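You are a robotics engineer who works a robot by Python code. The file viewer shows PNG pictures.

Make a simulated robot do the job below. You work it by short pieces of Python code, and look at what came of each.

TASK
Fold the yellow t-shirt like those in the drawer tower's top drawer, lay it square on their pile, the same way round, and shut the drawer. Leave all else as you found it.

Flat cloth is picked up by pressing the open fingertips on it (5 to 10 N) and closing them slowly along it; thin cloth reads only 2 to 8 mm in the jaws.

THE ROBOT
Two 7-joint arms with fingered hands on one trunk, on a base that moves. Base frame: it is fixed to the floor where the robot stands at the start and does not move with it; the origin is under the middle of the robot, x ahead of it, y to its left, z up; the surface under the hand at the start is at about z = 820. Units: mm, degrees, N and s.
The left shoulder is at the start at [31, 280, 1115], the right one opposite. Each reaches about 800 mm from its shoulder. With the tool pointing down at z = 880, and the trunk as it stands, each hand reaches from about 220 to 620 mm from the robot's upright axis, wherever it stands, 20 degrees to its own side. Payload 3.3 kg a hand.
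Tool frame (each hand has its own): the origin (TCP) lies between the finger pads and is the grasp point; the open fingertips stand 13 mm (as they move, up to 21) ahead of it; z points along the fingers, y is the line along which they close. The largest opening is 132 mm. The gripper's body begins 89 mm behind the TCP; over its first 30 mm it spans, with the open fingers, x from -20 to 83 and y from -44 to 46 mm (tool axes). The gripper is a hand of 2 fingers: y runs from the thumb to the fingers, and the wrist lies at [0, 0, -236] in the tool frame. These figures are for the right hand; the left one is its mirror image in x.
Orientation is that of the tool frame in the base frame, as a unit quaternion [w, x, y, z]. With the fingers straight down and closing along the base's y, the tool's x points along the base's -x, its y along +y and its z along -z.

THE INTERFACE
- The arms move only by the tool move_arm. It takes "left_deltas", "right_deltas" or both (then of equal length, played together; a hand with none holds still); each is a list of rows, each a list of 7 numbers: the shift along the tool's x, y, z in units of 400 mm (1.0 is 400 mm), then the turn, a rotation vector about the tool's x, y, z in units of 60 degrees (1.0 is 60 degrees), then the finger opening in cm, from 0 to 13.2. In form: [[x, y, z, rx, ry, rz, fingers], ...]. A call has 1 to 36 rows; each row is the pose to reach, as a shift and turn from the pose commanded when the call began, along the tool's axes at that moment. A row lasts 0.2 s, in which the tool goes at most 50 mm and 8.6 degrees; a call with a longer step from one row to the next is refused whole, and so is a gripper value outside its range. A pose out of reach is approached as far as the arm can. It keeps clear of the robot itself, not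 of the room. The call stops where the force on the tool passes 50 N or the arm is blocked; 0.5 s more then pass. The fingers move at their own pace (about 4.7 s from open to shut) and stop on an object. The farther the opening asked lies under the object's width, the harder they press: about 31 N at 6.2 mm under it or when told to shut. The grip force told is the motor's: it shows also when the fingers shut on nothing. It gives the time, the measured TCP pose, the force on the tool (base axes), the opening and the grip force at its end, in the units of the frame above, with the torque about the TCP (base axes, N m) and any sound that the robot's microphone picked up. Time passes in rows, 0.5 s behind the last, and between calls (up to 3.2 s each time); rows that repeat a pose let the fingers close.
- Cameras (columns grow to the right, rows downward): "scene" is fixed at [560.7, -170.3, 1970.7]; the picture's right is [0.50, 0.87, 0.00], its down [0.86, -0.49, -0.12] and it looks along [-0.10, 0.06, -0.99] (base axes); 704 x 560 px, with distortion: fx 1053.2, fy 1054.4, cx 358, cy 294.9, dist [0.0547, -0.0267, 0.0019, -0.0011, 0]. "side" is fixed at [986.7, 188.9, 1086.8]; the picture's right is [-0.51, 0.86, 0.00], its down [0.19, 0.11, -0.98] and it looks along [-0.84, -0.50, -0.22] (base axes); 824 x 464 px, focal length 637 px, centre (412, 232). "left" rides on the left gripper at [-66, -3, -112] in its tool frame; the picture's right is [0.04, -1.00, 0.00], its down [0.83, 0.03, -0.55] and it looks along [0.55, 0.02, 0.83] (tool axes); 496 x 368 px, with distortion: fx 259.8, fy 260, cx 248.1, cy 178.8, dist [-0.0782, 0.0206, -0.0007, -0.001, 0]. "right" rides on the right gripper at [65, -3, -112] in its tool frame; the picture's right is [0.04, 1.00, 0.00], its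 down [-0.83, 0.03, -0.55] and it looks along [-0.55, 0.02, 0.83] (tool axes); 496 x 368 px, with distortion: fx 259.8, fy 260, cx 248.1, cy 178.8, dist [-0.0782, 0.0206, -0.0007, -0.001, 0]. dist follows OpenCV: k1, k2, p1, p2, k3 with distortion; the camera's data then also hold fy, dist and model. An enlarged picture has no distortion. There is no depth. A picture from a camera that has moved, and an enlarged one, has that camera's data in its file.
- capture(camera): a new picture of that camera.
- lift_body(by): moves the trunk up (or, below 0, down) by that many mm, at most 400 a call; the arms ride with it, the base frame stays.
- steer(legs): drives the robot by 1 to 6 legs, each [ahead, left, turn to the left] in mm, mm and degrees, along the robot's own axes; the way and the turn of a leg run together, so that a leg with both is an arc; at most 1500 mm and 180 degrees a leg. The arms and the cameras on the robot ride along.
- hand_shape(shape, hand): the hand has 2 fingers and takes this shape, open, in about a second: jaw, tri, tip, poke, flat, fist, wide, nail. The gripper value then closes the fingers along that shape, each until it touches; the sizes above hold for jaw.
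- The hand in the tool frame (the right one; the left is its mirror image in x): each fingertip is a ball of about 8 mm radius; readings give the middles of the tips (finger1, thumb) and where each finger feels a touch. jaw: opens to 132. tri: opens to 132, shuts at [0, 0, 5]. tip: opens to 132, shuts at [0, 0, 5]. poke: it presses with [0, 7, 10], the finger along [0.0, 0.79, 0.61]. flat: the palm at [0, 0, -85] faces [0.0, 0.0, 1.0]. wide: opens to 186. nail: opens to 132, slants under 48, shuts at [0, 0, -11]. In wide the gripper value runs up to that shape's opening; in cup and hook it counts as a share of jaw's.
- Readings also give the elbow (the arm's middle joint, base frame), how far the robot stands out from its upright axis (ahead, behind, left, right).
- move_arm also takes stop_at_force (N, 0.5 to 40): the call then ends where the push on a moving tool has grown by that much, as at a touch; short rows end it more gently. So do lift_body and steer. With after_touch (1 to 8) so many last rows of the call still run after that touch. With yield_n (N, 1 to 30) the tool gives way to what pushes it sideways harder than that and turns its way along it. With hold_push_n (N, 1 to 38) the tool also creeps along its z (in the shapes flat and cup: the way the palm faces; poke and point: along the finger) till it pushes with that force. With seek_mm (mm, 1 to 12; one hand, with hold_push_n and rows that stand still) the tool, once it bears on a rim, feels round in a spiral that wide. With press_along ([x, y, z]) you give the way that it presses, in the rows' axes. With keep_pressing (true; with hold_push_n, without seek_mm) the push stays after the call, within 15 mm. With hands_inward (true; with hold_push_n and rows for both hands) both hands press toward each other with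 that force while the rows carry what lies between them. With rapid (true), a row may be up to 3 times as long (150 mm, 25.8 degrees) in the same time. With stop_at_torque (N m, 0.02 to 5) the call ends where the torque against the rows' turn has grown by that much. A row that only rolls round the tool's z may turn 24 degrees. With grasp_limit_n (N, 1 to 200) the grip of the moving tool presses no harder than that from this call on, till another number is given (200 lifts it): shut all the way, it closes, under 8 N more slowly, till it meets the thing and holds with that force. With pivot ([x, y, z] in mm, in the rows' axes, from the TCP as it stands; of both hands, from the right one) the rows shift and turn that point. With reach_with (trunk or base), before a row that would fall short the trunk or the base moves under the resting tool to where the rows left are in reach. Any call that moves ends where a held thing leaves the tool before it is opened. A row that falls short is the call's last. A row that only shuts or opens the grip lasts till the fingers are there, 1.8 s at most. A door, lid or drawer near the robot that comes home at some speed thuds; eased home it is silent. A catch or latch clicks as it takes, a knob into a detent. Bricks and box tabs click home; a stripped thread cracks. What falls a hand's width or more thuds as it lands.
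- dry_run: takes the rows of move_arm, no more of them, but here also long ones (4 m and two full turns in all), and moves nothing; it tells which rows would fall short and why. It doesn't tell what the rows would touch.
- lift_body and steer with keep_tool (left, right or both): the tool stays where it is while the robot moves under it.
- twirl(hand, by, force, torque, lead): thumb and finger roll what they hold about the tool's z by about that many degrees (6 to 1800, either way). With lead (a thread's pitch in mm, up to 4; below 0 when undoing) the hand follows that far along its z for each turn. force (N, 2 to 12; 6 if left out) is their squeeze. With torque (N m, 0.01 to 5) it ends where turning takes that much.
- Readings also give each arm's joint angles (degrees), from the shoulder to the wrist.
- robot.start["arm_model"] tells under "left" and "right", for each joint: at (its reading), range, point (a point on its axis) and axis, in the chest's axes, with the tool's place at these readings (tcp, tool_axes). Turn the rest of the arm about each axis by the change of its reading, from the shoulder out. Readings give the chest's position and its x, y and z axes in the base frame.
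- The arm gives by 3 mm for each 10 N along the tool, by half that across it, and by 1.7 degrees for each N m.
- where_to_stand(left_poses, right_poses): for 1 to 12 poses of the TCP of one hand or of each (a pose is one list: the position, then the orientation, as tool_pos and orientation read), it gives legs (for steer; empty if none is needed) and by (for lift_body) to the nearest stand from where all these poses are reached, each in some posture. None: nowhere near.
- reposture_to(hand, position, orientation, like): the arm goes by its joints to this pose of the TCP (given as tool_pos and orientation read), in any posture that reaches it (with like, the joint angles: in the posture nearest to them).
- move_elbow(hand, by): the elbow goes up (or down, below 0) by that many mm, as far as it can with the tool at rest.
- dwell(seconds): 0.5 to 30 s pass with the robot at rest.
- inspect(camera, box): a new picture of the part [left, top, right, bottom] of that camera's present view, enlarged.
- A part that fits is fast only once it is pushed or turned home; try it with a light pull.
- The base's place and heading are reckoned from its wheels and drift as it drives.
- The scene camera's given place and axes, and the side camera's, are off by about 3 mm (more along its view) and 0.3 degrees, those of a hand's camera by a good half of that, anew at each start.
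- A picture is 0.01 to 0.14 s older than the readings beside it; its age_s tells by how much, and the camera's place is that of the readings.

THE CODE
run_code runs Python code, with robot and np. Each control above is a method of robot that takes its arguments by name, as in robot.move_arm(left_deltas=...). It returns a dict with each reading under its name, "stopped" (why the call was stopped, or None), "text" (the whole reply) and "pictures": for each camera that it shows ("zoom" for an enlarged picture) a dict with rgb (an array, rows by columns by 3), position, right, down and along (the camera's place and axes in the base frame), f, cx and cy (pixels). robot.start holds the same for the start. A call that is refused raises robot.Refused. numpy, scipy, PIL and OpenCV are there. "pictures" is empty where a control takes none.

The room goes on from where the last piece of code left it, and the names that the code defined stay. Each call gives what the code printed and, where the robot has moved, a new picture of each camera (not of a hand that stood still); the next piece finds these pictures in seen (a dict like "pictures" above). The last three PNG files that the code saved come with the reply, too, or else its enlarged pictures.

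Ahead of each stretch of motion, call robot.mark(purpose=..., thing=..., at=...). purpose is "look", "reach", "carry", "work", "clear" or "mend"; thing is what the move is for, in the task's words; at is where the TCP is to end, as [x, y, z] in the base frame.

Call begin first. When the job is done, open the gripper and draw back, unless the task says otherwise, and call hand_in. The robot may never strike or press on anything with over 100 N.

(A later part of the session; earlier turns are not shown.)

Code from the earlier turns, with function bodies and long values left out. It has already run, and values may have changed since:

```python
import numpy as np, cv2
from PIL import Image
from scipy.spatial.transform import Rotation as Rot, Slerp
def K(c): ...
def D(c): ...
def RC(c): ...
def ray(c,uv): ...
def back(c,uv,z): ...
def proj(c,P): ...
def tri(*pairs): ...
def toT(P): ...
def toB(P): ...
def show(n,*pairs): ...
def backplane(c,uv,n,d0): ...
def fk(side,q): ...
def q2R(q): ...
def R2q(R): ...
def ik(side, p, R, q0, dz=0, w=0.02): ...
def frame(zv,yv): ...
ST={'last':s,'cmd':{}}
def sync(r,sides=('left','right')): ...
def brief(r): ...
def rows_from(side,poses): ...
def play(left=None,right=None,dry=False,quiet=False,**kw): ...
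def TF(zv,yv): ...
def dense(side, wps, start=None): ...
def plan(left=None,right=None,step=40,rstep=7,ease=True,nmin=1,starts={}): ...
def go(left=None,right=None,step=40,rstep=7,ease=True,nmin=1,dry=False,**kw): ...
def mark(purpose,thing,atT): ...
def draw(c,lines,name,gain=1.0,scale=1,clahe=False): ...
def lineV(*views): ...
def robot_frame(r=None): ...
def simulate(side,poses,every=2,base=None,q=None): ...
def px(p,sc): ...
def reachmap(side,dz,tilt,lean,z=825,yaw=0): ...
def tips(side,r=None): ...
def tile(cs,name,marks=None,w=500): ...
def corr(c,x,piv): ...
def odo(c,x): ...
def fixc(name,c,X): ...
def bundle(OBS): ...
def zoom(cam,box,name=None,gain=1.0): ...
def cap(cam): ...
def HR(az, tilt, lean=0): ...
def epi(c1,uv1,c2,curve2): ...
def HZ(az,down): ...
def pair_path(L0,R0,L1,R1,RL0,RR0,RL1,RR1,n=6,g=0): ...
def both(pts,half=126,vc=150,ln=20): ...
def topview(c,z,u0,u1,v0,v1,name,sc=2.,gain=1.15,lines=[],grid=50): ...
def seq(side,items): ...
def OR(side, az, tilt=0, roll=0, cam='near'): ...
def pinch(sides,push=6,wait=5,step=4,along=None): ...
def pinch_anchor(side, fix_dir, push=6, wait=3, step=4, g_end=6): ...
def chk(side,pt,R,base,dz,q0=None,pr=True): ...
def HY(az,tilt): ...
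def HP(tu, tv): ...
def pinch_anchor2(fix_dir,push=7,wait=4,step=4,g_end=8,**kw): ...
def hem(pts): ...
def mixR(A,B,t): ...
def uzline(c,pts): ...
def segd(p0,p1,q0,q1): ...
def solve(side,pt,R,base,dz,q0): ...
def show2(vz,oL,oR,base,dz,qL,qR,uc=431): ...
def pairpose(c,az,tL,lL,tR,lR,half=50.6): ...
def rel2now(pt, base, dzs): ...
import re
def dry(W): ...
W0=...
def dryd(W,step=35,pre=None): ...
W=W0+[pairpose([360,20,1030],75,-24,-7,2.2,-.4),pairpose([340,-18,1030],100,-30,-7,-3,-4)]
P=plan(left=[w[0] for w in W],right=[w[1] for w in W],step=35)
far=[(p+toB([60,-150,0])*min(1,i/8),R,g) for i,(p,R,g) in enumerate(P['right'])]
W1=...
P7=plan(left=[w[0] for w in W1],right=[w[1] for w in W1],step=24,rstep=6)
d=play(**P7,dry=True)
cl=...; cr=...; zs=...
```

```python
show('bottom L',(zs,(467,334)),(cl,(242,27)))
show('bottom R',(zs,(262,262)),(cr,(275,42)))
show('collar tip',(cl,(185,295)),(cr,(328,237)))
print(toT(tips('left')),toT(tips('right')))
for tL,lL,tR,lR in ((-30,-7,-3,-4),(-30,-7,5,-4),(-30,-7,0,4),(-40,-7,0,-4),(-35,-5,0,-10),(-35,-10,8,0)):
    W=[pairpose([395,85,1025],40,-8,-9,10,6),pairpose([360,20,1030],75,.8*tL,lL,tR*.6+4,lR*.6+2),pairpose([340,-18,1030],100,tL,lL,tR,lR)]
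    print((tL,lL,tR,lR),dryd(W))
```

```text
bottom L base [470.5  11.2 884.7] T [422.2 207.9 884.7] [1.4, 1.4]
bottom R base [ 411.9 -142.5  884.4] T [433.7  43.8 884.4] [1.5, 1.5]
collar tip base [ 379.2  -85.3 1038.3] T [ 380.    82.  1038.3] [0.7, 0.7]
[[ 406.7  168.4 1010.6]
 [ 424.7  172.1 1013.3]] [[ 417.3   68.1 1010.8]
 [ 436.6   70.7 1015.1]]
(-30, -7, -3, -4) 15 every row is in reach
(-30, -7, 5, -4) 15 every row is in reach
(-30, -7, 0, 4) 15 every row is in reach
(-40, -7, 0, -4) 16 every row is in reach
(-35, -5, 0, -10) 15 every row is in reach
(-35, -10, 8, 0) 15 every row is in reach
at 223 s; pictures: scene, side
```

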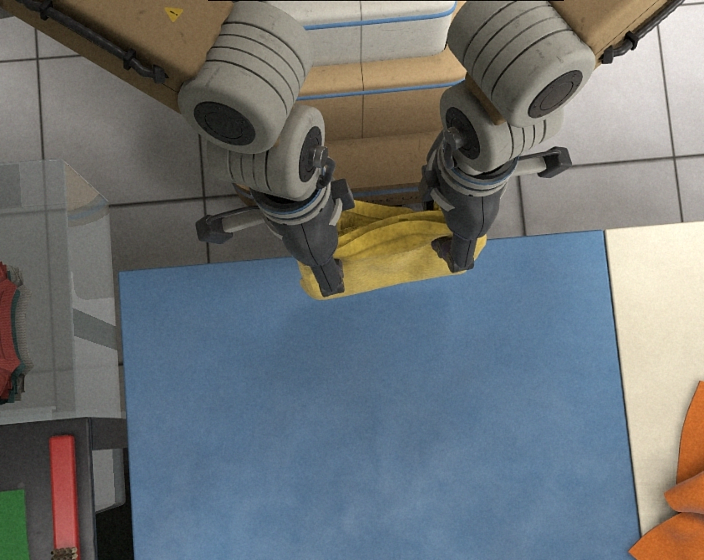

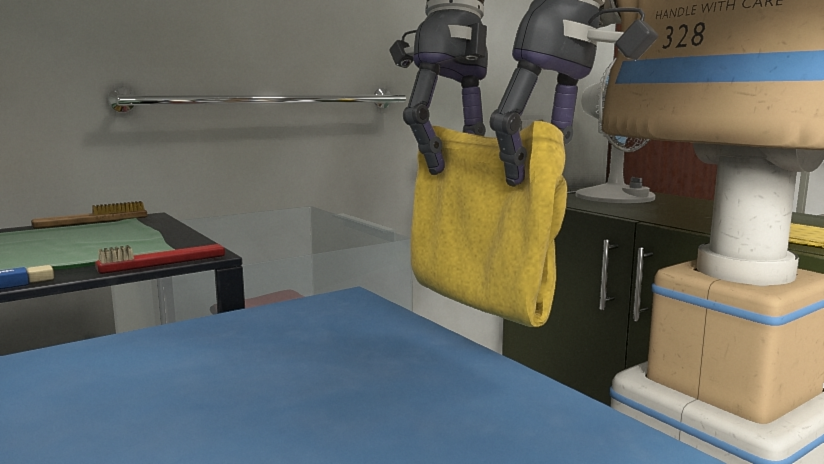

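```python
def layW(keys,base=None,dzs=None,uc=431,az=90):
    W=[]
    for (v,z),(tuL,tvL),(tuR,tvR) in keys:
        w=pairpose([uc,v,z],az,tvL,-tuL,tvR,-tuR); o=[]
        for p,R,g in w:
            if base is not None:
                p,M=rel2now(p,base,dzs); R=M@R
            o.append((p,R,g))
        W.append(o)
    return W
keys=[((-472,865),(6,-35),(4,-5)),((-420,830),(4,-32),(9,0)),((-385,790),(3,-26),(12,6)),((-372,762),(2,-23),(13,10)),((-345,770),(2,-20),(13,12)),((-330,830),(2,-20),(13,12))]
for base,dzs in (((50,-235,-10),-30),((50,-250,-10),-30),((40,-270,-3),-30),((30,-235,-12),-50),((70,-235,-10),-10)):
    W=layW(keys,base,dzs)
    c=(W[0][0][0]+W[0][1][0])/2
    print(base,dzs,c.round(),dryd([pairpose([395,85,1025],40,-8,-9,10,6),pairpose([360,20,1030],75,-28,-7,2,0)]+W,step=40))
```

```text
(50, -235, -10) -30 [ 343.  -32. 1024.] 21 every row is in reach
(50, -250, -10) -30 [ 341.  -17. 1024.] 21 every row is in reach
(40, -270, -3) -30 [ 328.  -46. 1024.] 20 every row is in reach
(30, -235, -12) -50 [ 368.  -13. 1044.] 22 every row is in reach
(70, -235, -10) -10 [ 323.  -35. 1004.] 21 every row is in reach
at 227 s; pictures: scene, side
```

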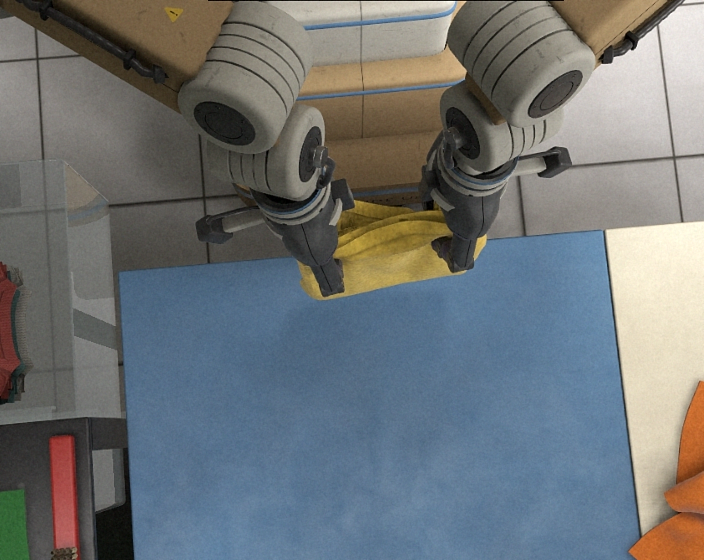

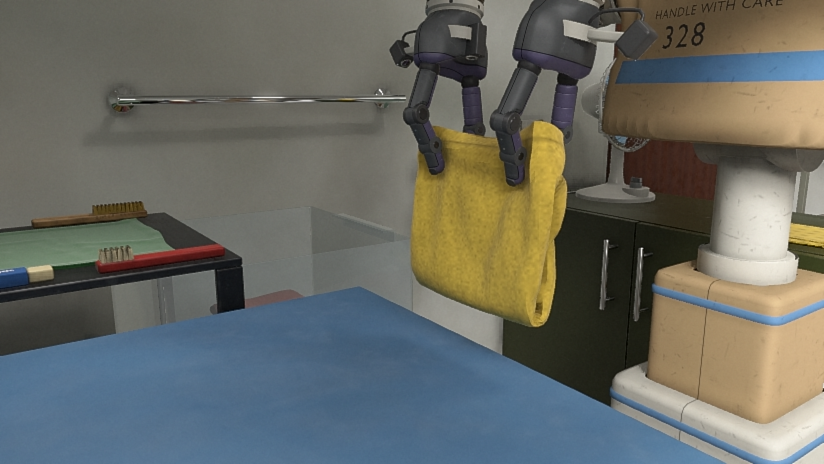

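```python
STAND=(50,-240,-10)
Wk=layW([((-465,872),(6,-34),(3,-6))],STAND,-30)
W=[pairpose([395,85,1025],40,-8,-9,9,6),pairpose([362,20,1030],75,-27,-7,1,1)]+Wk
P8=plan(left=[w[0] for w in W],right=[w[1] for w in W],step=30,rstep=6.5)
d=play(**P8,dry=True)
if 'fall short' not in d['text']:
    mark('carry','yellow t-shirt',W[-1][0][0])
    r=play(**P8); print(r['stands out'])
```

```text
every row is in reach
left fingertips at the last pose, as now bent (base frame): [[250.0, -155.0, 1033.0], [255.0, -140.0, 1023.0]]
right fingertips at the last pose, as now bent (base frame): [[346.0, -183.0, 1030.0], [351.0, -164.0, 1028.0]]
t 234.3 stopped None base [-8.1, 155.2, -25.1] chest [-2.5, 149.7, 1246.0]
  left T [ 290.6  -28.5 1031. ] z [0.18, -0.54, -0.82] y [0.08, -0.83, 0.56] F(T) [ 0.4  0.2 -0.3] open 11.6 grip 19.9 q [93, -10, -82, 84, -65, -12, 99] elb [ 231.  335. 1261.]
  right T [ 388.6  -11.7 1032.3] z [0.07, -0.09, -0.99] y [0.16, -0.98, 0.1] F(T) [ 0.1 -0.4 -0.6] open 9.9 grip 19.7 q [123, 0, -129, 78, -63, 34, -114] elb [ 205. -121. 1388.]
   left joints allow a turn about the tool's z of [170.0, -80.0]
   right joints allow a turn about the tool's z of [290.0, -70.0]
[540.0, 310.0, 340.0, 340.0]
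at 234 s; pictures: scene, right, left, side
```

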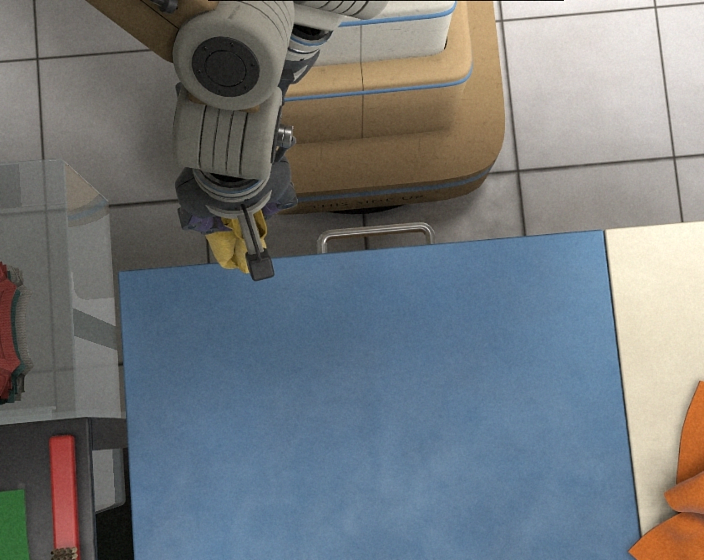

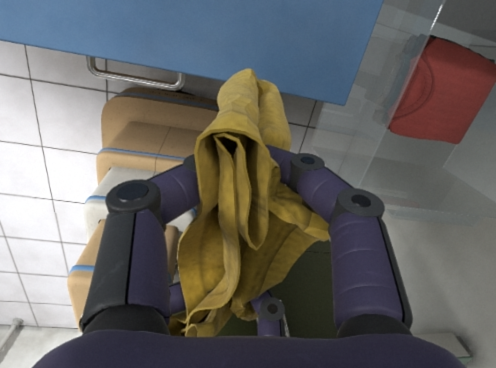

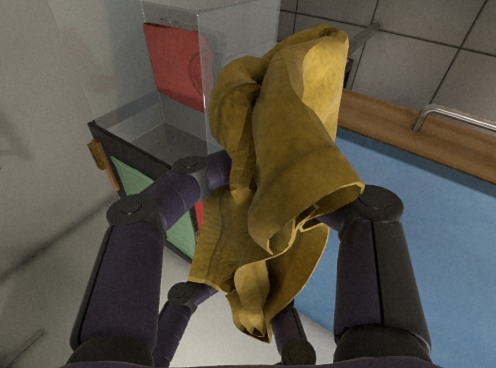

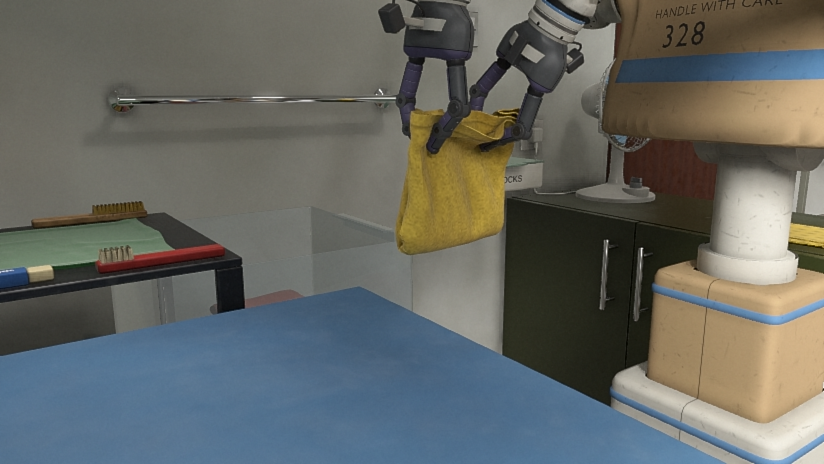

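```python
cl=cap('left'); cr=cap('right'); cs=cap('scene')
def foot(b):
    c,s_=np.cos(np.radians(b[2])),np.sin(np.radians(b[2])); return [[b[0]+c*x-s_*y,b[1]+s_*x+c*y,0] for x,y in ((285,245),(285,-245),(-300,-245),(-300,245),(285,245))]
def dens(L): L=np.array(L,float); return np.vstack([np.linspace(a,b,12) for a,b in zip(L[:-1],L[1:])])
draw(cr,[dens(foot(STAND))],'a.png',1.3,2)
zr=zoom('right',[370,0,496,170],None,1.3); zl=zoom('left',[110,0,260,140],None,1.7)
rect=[[348,-312,712],[511,-312,712],[511,-497,722],[348,-497,722],[348,-312,712]]
draw(zr,[rect],'b.png',1.3,1.5); draw(zl,[rect],'c.png',1.7,1.5)
zr_far,zl_far=zr,zl
```

```text
at 235 s; pictures: a.png, b.png, c.png
```

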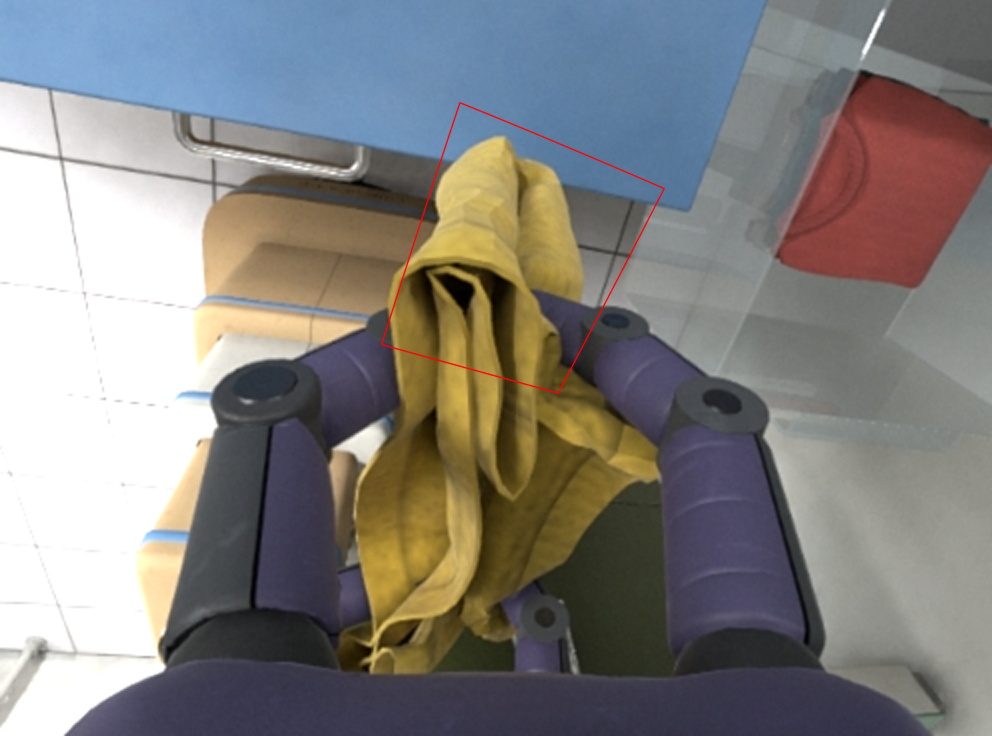

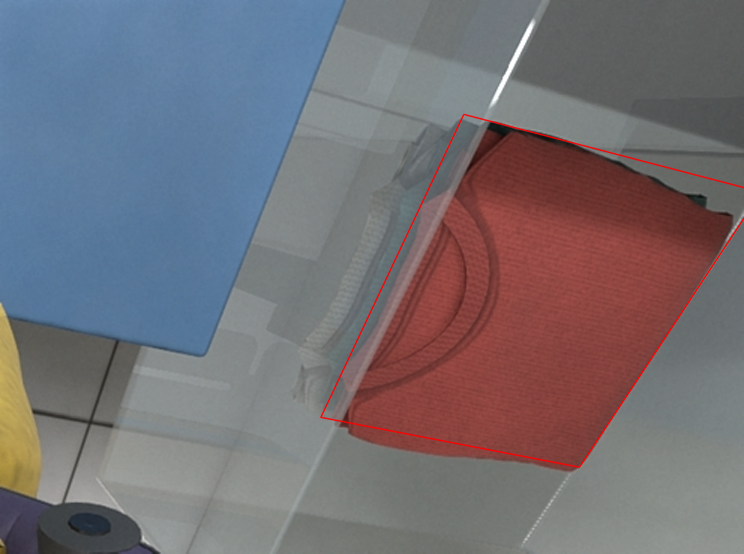

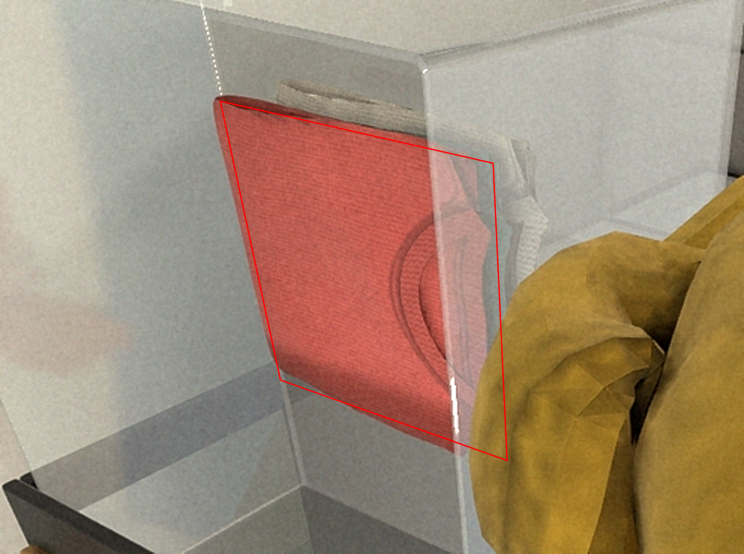

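```python
def leg_to(b):
    x,y,h=ST['last']['robot x, y, heading']; p=toT([x,y,0]); h0=h+24.85; th=b[2]-h0
    d=Rot.from_euler('z',-(h0+th/2),degrees=True).apply([b[0]-p[0],b[1]-p[1],0])/np.sinc(np.radians(th)/2/np.pi)
    return [float(d[0]),float(d[1]),float(th)]
lg=leg_to((48,-240,-10)); print(lg)
mark('carry','yellow t-shirt',[379,-465,1031])
r=robot.steer(legs=[lg]); sync(r); brief(r)
print(toT([*r['robot x, y, heading'][:2],0]),r['robot x, y, heading'][2]+24.85)
cl=cap('left'); cr=cap('right')
draw(cl,[dens(rect)],'a.png',1.5,2); draw(cr,[dens(rect)],'b.png',1.3,2)
```

```text
[153.99069125702968, -365.5877352652533, -9.75]
t 237.4 stopped None base [-55.9, -233.7, -34.7] chest [-51.4, -239.2, 1246.0]
  left T [ 376.  -460.7 1031.1] z [0.09, -0.56, -0.82] y [-0.06, -0.83, 0.56] F(T) [ 0.4 -0.1 -0.3] open 11.6 grip 19.4 q [93, -11, -82, 84, -65, -12, 99] elb [ 380.  -92. 1262.]
  right T [ 476.5 -460.8 1032.2] z [0.05, -0.1, -0.99] y [-0.01, -0.99, 0.1] F(T) [-0.4 -0.1 -0.7] open 9.9 grip 19.8 q [123, 0, -129, 78, -63, 34, -114] elb [ 276. -537. 1388.]
[  47.5 -235.6    0. ] -9.850000000000001
at 237 s; pictures: scene, right, left, side, a.png, b.png
```

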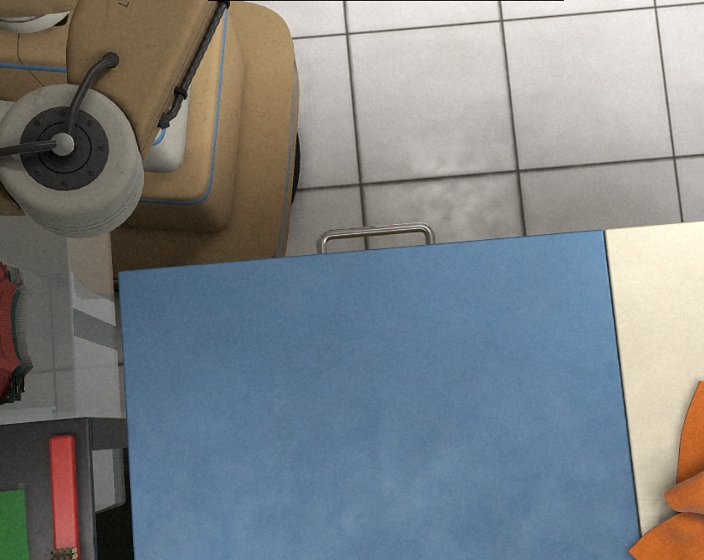

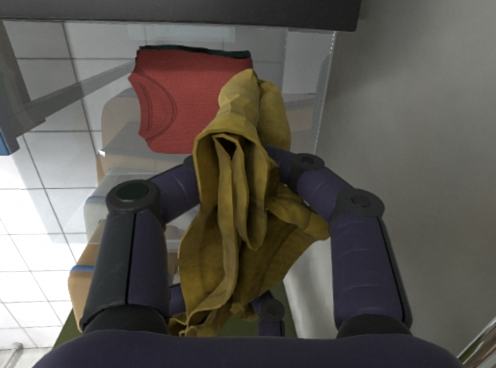

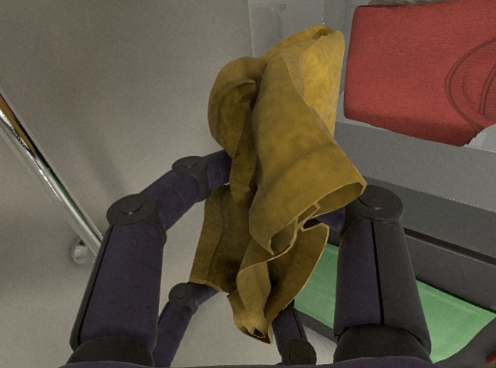

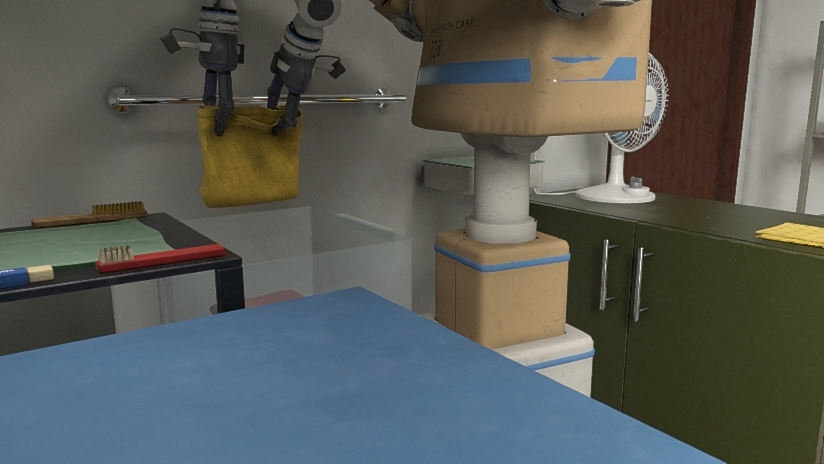

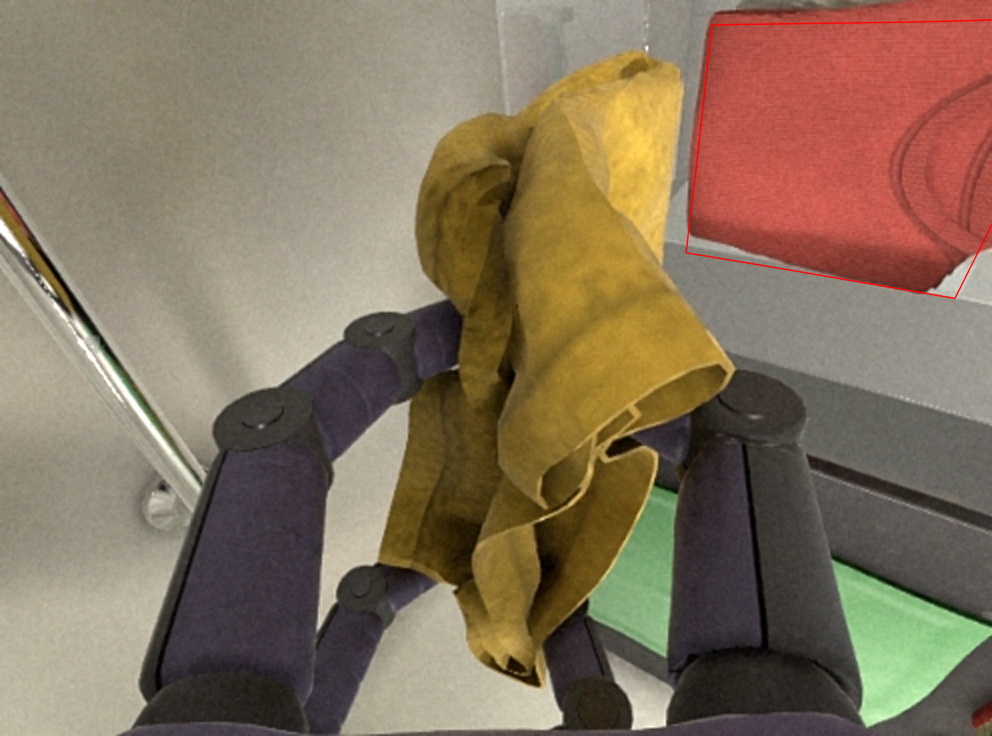

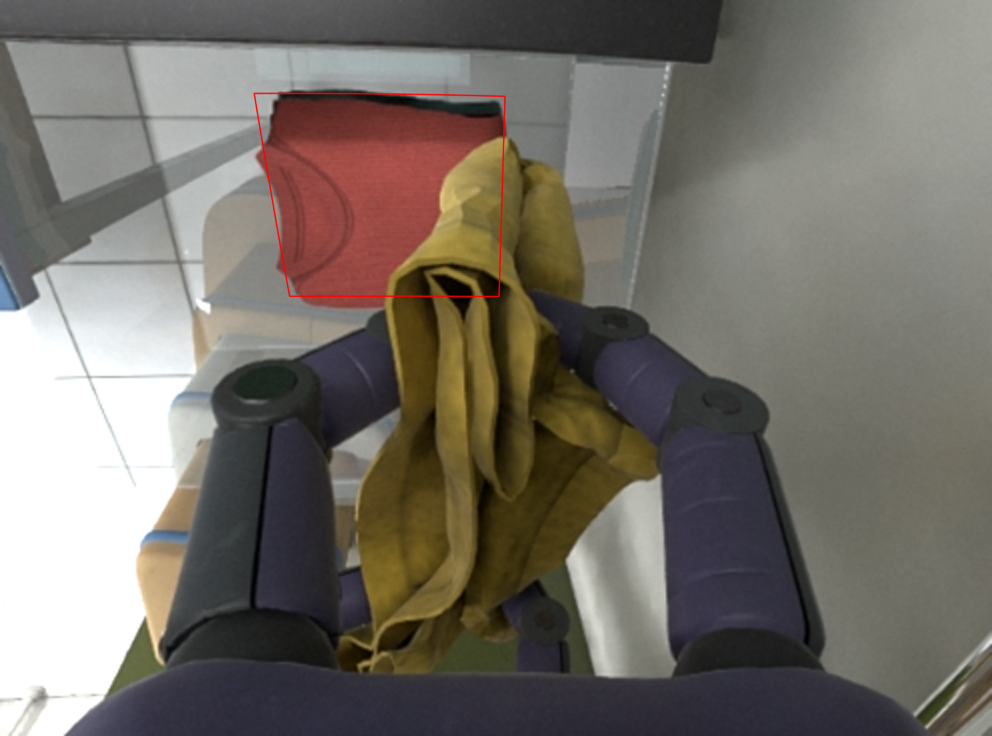

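```python
zr=zoom('right',[115,25,305,170],None,1.3); zl=zoom('left',[300,0,496,160],None,1.6)
draw(zr,[],'a.png',1.4,2); draw(zl,[],'b.png',1.7,2)
zs=zoom('side',[150,60,450,320],'c.png',1.3)
```

```text
at 238 s; pictures: a.png, b.png, c.png
```

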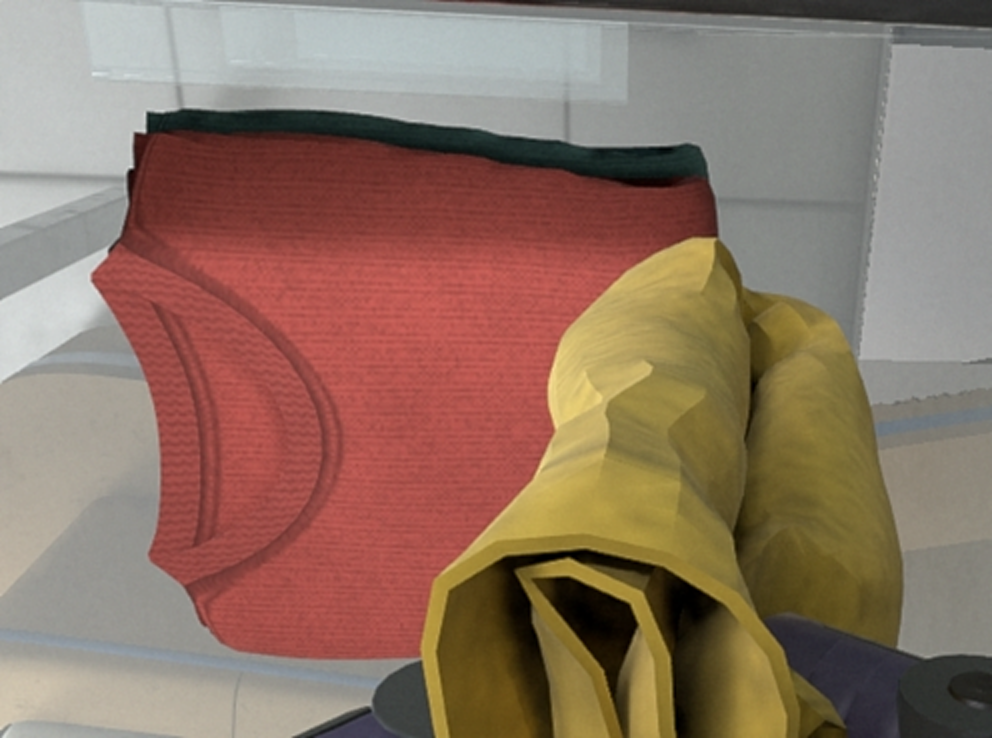

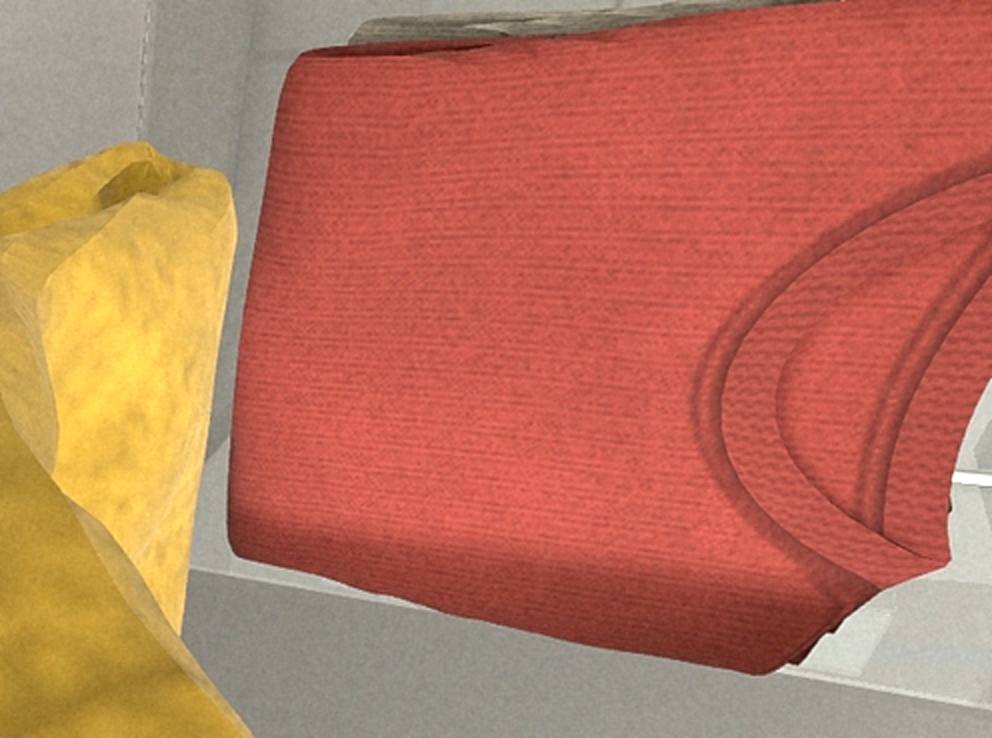

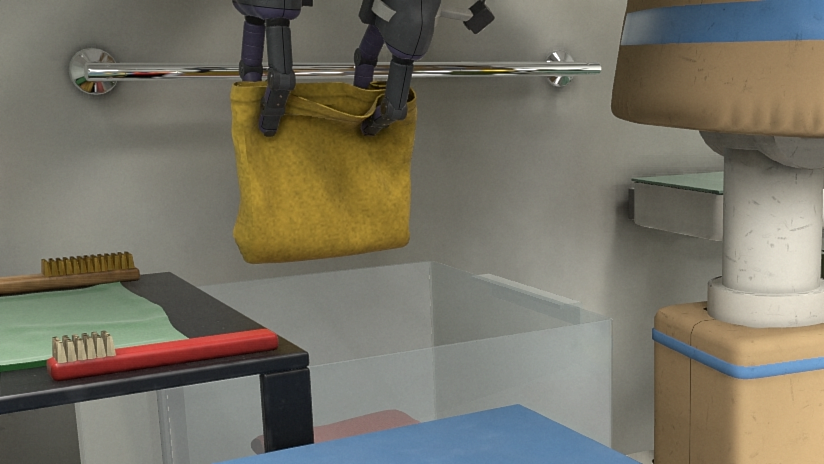

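```python
A=lambda p:(zr,px(p,2)); B=lambda p:(zl,px(p,2))
show('collar tip far',A((93,277)),B((947,563)))
show('collar base far',A((122,245)),B((883,588)))
show('collar in far',A((155,300)),B((882,533)))
show('neck low',A((322,432)),B((720,410)))
show('hem corner far',A((135,133)),B((800,664)))
show('fold far corner',A((708,180)),B((235,552)))
show('my fold far',A((712,238)),(zs,(243,262)))
show('my fold near',B((160,160)),(zs,(406,246)))
topview(zr,722,300,560,-580,-270,'a.png',sc=2.6,gain=1.4); topview(zl,726,300,560,-580,-270,'b.png',sc=2.6,gain=1.6)
```

```text
collar tip far base [ 294.6 -474.6  718.6] T [ 466.8 -306.8  718.6] [1.1, 1.1]
collar base far base [ 298.8 -487.7  718.8] T [ 476.1 -317.   718.8] [1.3, 1.3]
collar in far base [ 281.9 -487.   718.9] T [ 460.4 -323.4  718.9] [1.6, 1.6]
neck low base [ 229.3 -515.7  737.6] T [ 424.8 -371.6  737.6] [2.4, 2.4]
hem corner far base [ 322.8 -507.5  713. ] T [ 506.2 -324.9  713. ] [1.3, 1.3]
fold far corner base [ 242.7 -658.7  717.2] T [ 497.  -495.7  717.2] [0.7, 0.7]
my fold far base [ 256.6 -642.6  899.9] T [ 502.9 -475.3  899.9] [1.0, 1.0]
my fold near base [ 109.  -569.3  899.3] T [ 338.1 -470.8  899.3] [0.0, 0.0]
at 238 s; pictures: a.png, b.png
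```

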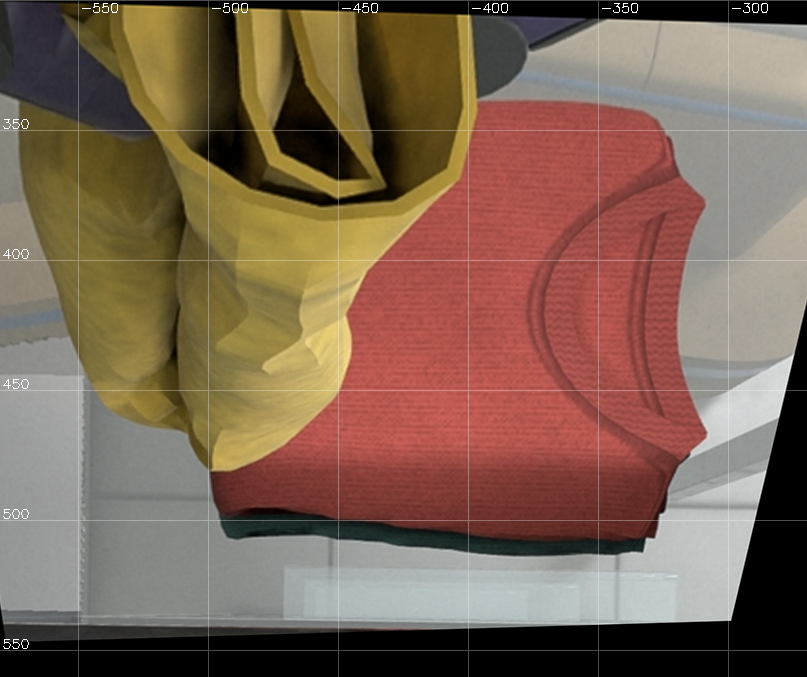

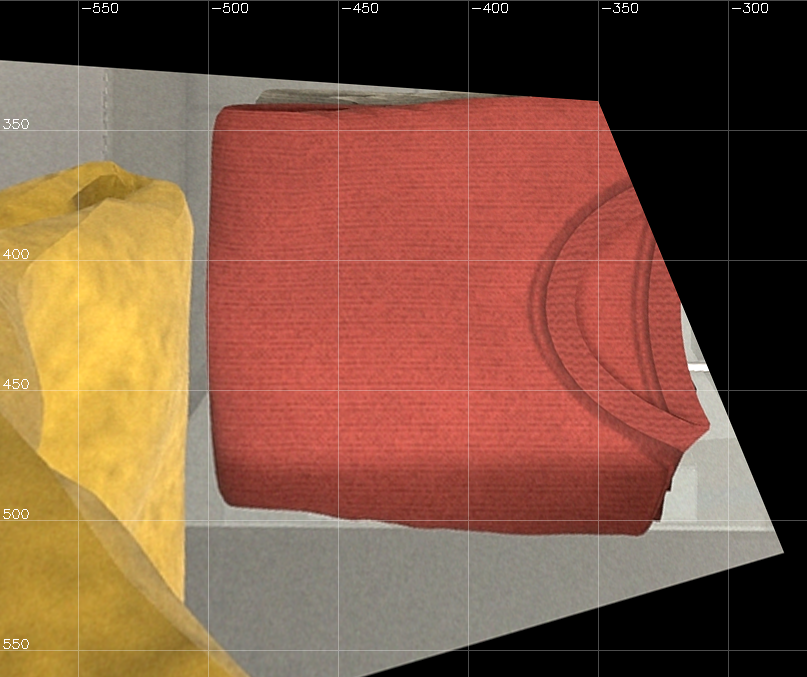

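```python
print('tower edge from right cam (z=880)',toT(back(cr,[(20,20),(355,31)],880)),' (z=868)',toT(back(cr,[(20,20),(355,31)],868)))
zl3=zoom('left',[300,120,496,330],None,1.6)
E=lambda u,z:[[u,v,z] for v in range(-580,-200,10)]
draw(zl3,[E(536,880),E(536,868)],'a.png',1.8,1.6)
zr3=zoom('right',[40,130,200,330],None,1.2)
draw(zr3,[E(258,868),[[u,-213,868] for u in range(258,540,10)]],'b.png',1.0,1.6)
T4=[[toT(p)] for sd in ('left','right') for p in tips(sd)]
draw(zs,T4+[[[545,-215,868],[267,-215,868],[267,-555,868],[545,-555,868]]],'c.png',1.4,1.3)
```

```text
tower edge from right cam (z=880) [[ 541.8 -278.   880. ]
 [ 538.5 -577.   880. ]]  (z=868) [[ 542.1 -270.4  868. ]
 [ 538.6 -582.9  868. ]]
at 238 s; pictures: a.png, b.png, c.png
```

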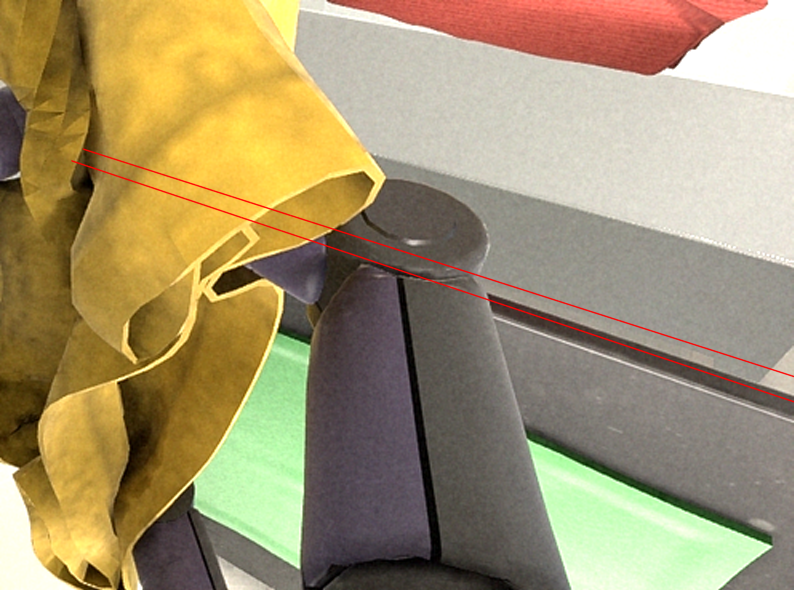

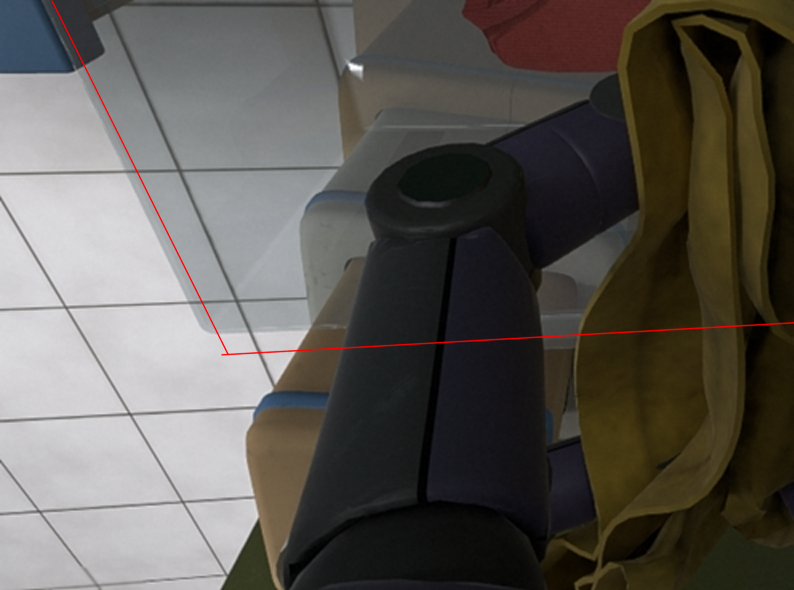

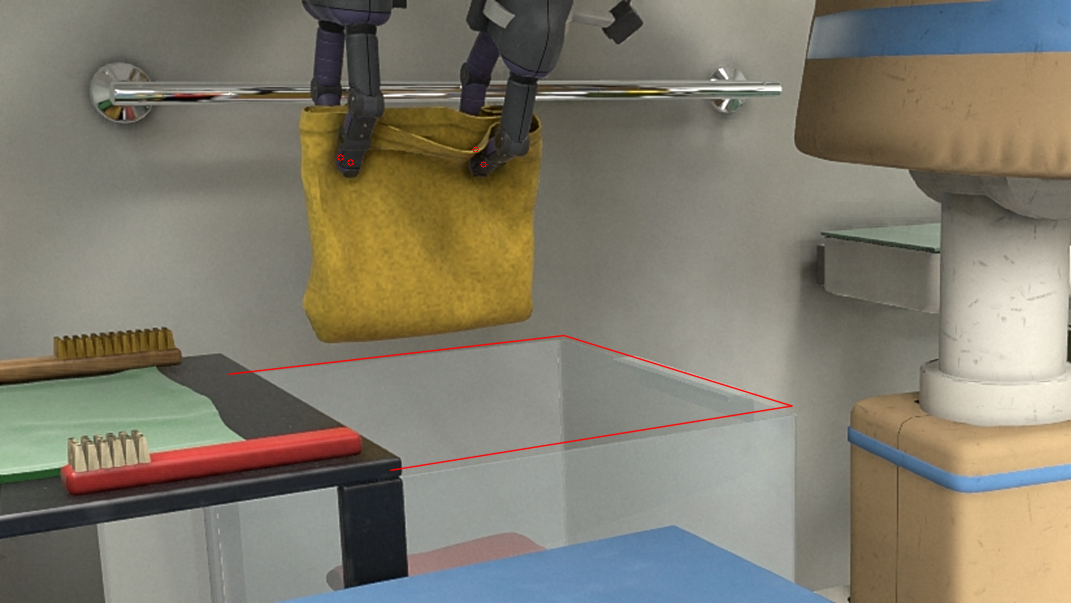

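```python
BNOW=(*toT([*ST['last']['robot x, y, heading'][:2],0])[:2],ST['last']['robot x, y, heading'][2]+24.85)
def keysets(tvR):
    return [((-487,868),(6,-36),(3,-8)),((-470,858),(5,-36),(4,-8)),((-425,830),(3,-33),(7,tvR-5)),((-392,795),(1,-28),(10,tvR-1)),((-378,765),(1,-25),(10,tvR))]
for dzs in (-10,-30):
  for tvR in (8,2,-4,-10):
    print(dzs,tvR,dryd(layW(keysets(tvR),BNOW,dzs,uc=424),step=15))
```

```text
-10 8 14 every row is in reach
-10 2 14 every row is in reach
-10 -4 14 every row is in reach
-10 -10 14 right hand would fall short: row 13, 14 (row 13: the arm would meet the other arm; short by 10.0 mm and 0.0 degrees; the last pose is in reach with the trunk moved by -250.0 mm
-30 8 14 every row is in reach
-30 2 14 every row is in reach
-30 -4 14 every row is in reach
-30 -10 14 right hand would fall short: row 12, 13, 14 (row 12: the arm would meet the other arm; short by 5.0 mm and 0.0 degrees; the last pose is in reach with the trunk moved by -200.0 mm
at 238 s; pictures: scene, side
```

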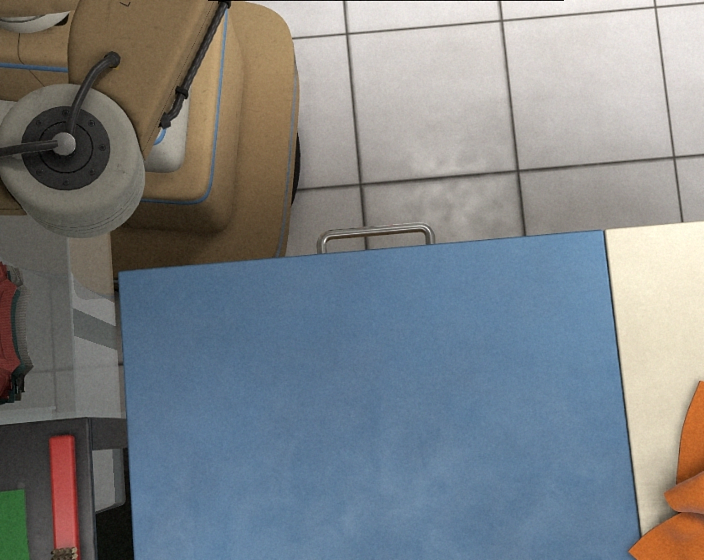

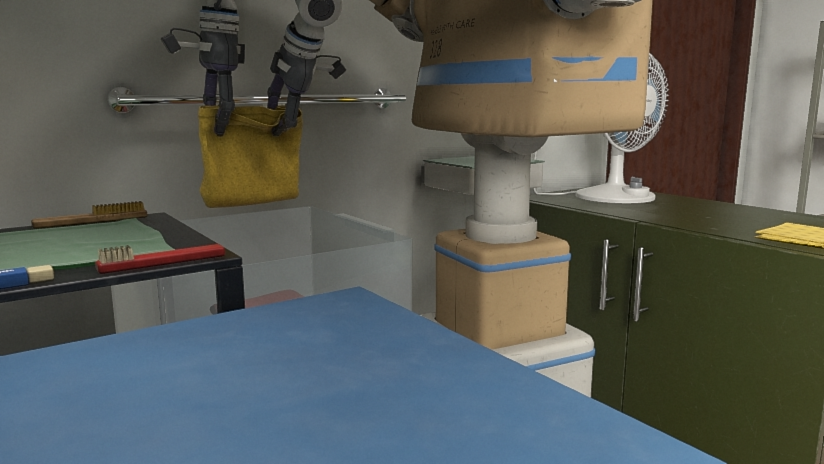

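```python
for dzs in (130,80,40):
    ks=[((-484,930+(dzs-130)*0),(6,-36),(3,-8))]+keysets(-1)+[((-345,775),(1,-20),(10,4)),((-330,830),(1,-20),(10,4))]
    print(dzs,dryd(layW(ks,BNOW,dzs,uc=424),step=18))
```

```text
130 24 every row is in reach
80 22 every row is in reach
40 20 every row is in reach
at 238 s; pictures: scene, side
```

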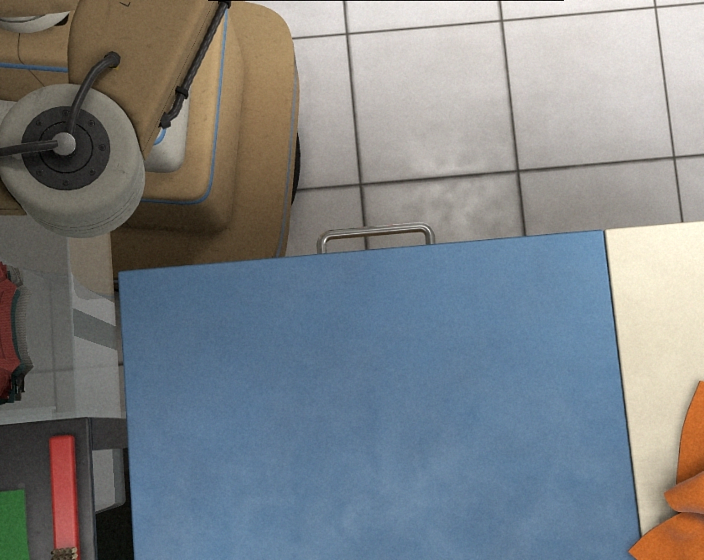

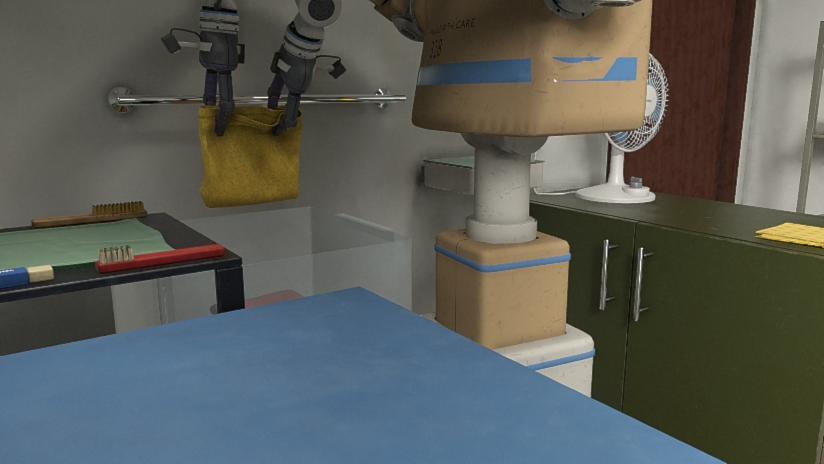

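```python
W=layW([((-478,950),(6,-35),(3,-7)),((-484,868),(6,-36),(3,-8))],uc=424)
P9=plan(left=[w[0] for w in W],right=[w[1] for w in W],step=24)
simulate('left',P9['left'],9); simulate('right',P9['right'],9)
d=play(**P9,dry=True)
if 'fall short' not in d['text']:
    mark('carry','yellow t-shirt',W[-1][0][0])
    r=play(**P9)
    cl=cap('left'); cr=cap('right')
    draw(cl,[],'a.png',1.6,2); draw(cr,[],'b.png',1.3,2)
```

```text
0 [ 375. -464. 1018.] [ 93. -12. -83.  84. -64. -14.  99.] 0.0 elb [ 391.  -98. 1249.]
7 [ 373. -484.  868.] [  75.  -14. -100.   70.  -41.  -19.   81.] 0.0 elb [ 369. -108. 1156.]
0 [ 476. -464. 1019.] [ 124.    2. -128.   82.  -63.   30. -112.] 0.0 elb [ 292. -549. 1381.]
7 [ 475. -484.  868.] [ 104.   -0. -136.   77.  -54.   15. -111.] 0.0 elb [ 323. -547. 1284.]
every row is in reach
left fingertips at the last pose, as now bent (base frame): [[133.0, -603.0, 870.0], [141.0, -590.0, 859.0]]
right fingertips at the last pose, as now bent (base frame): [[224.0, -647.0, 866.0], [232.0, -629.0, 863.0]]
t 240.9 stopped None base [-55.9, -233.4, -34.7] chest [-51.2, -238.6, 1246.4]
  left T [ 374.9 -483.6  868.9] z [0.08, -0.59, -0.8] y [-0.06, -0.81, 0.59] F(T) [ 0.4  0.2 -0.3] open 11.6 grip 19.8 q [73, -14, -99, 68, -41, -18, 79] elb [ 357. -105. 1158.]
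  right T [ 474.8 -483.1  867.9] z [0.05, -0.14, -0.99] y [-0.01, -0.99, 0.14] F(T) [-0.  -0.4 -0.6] open 9.9 grip 20.0 q [98, 1, -127, 70, -62, 12, -119] elb [ 311. -549. 1266.]
   left joints allow a turn about the tool's z of [40.0, -80.0]
   right joints allow a turn about the tool's z of [300.0, -60.0]
at 241 s; pictures: scene, right, left, side, a.png, b.png
```

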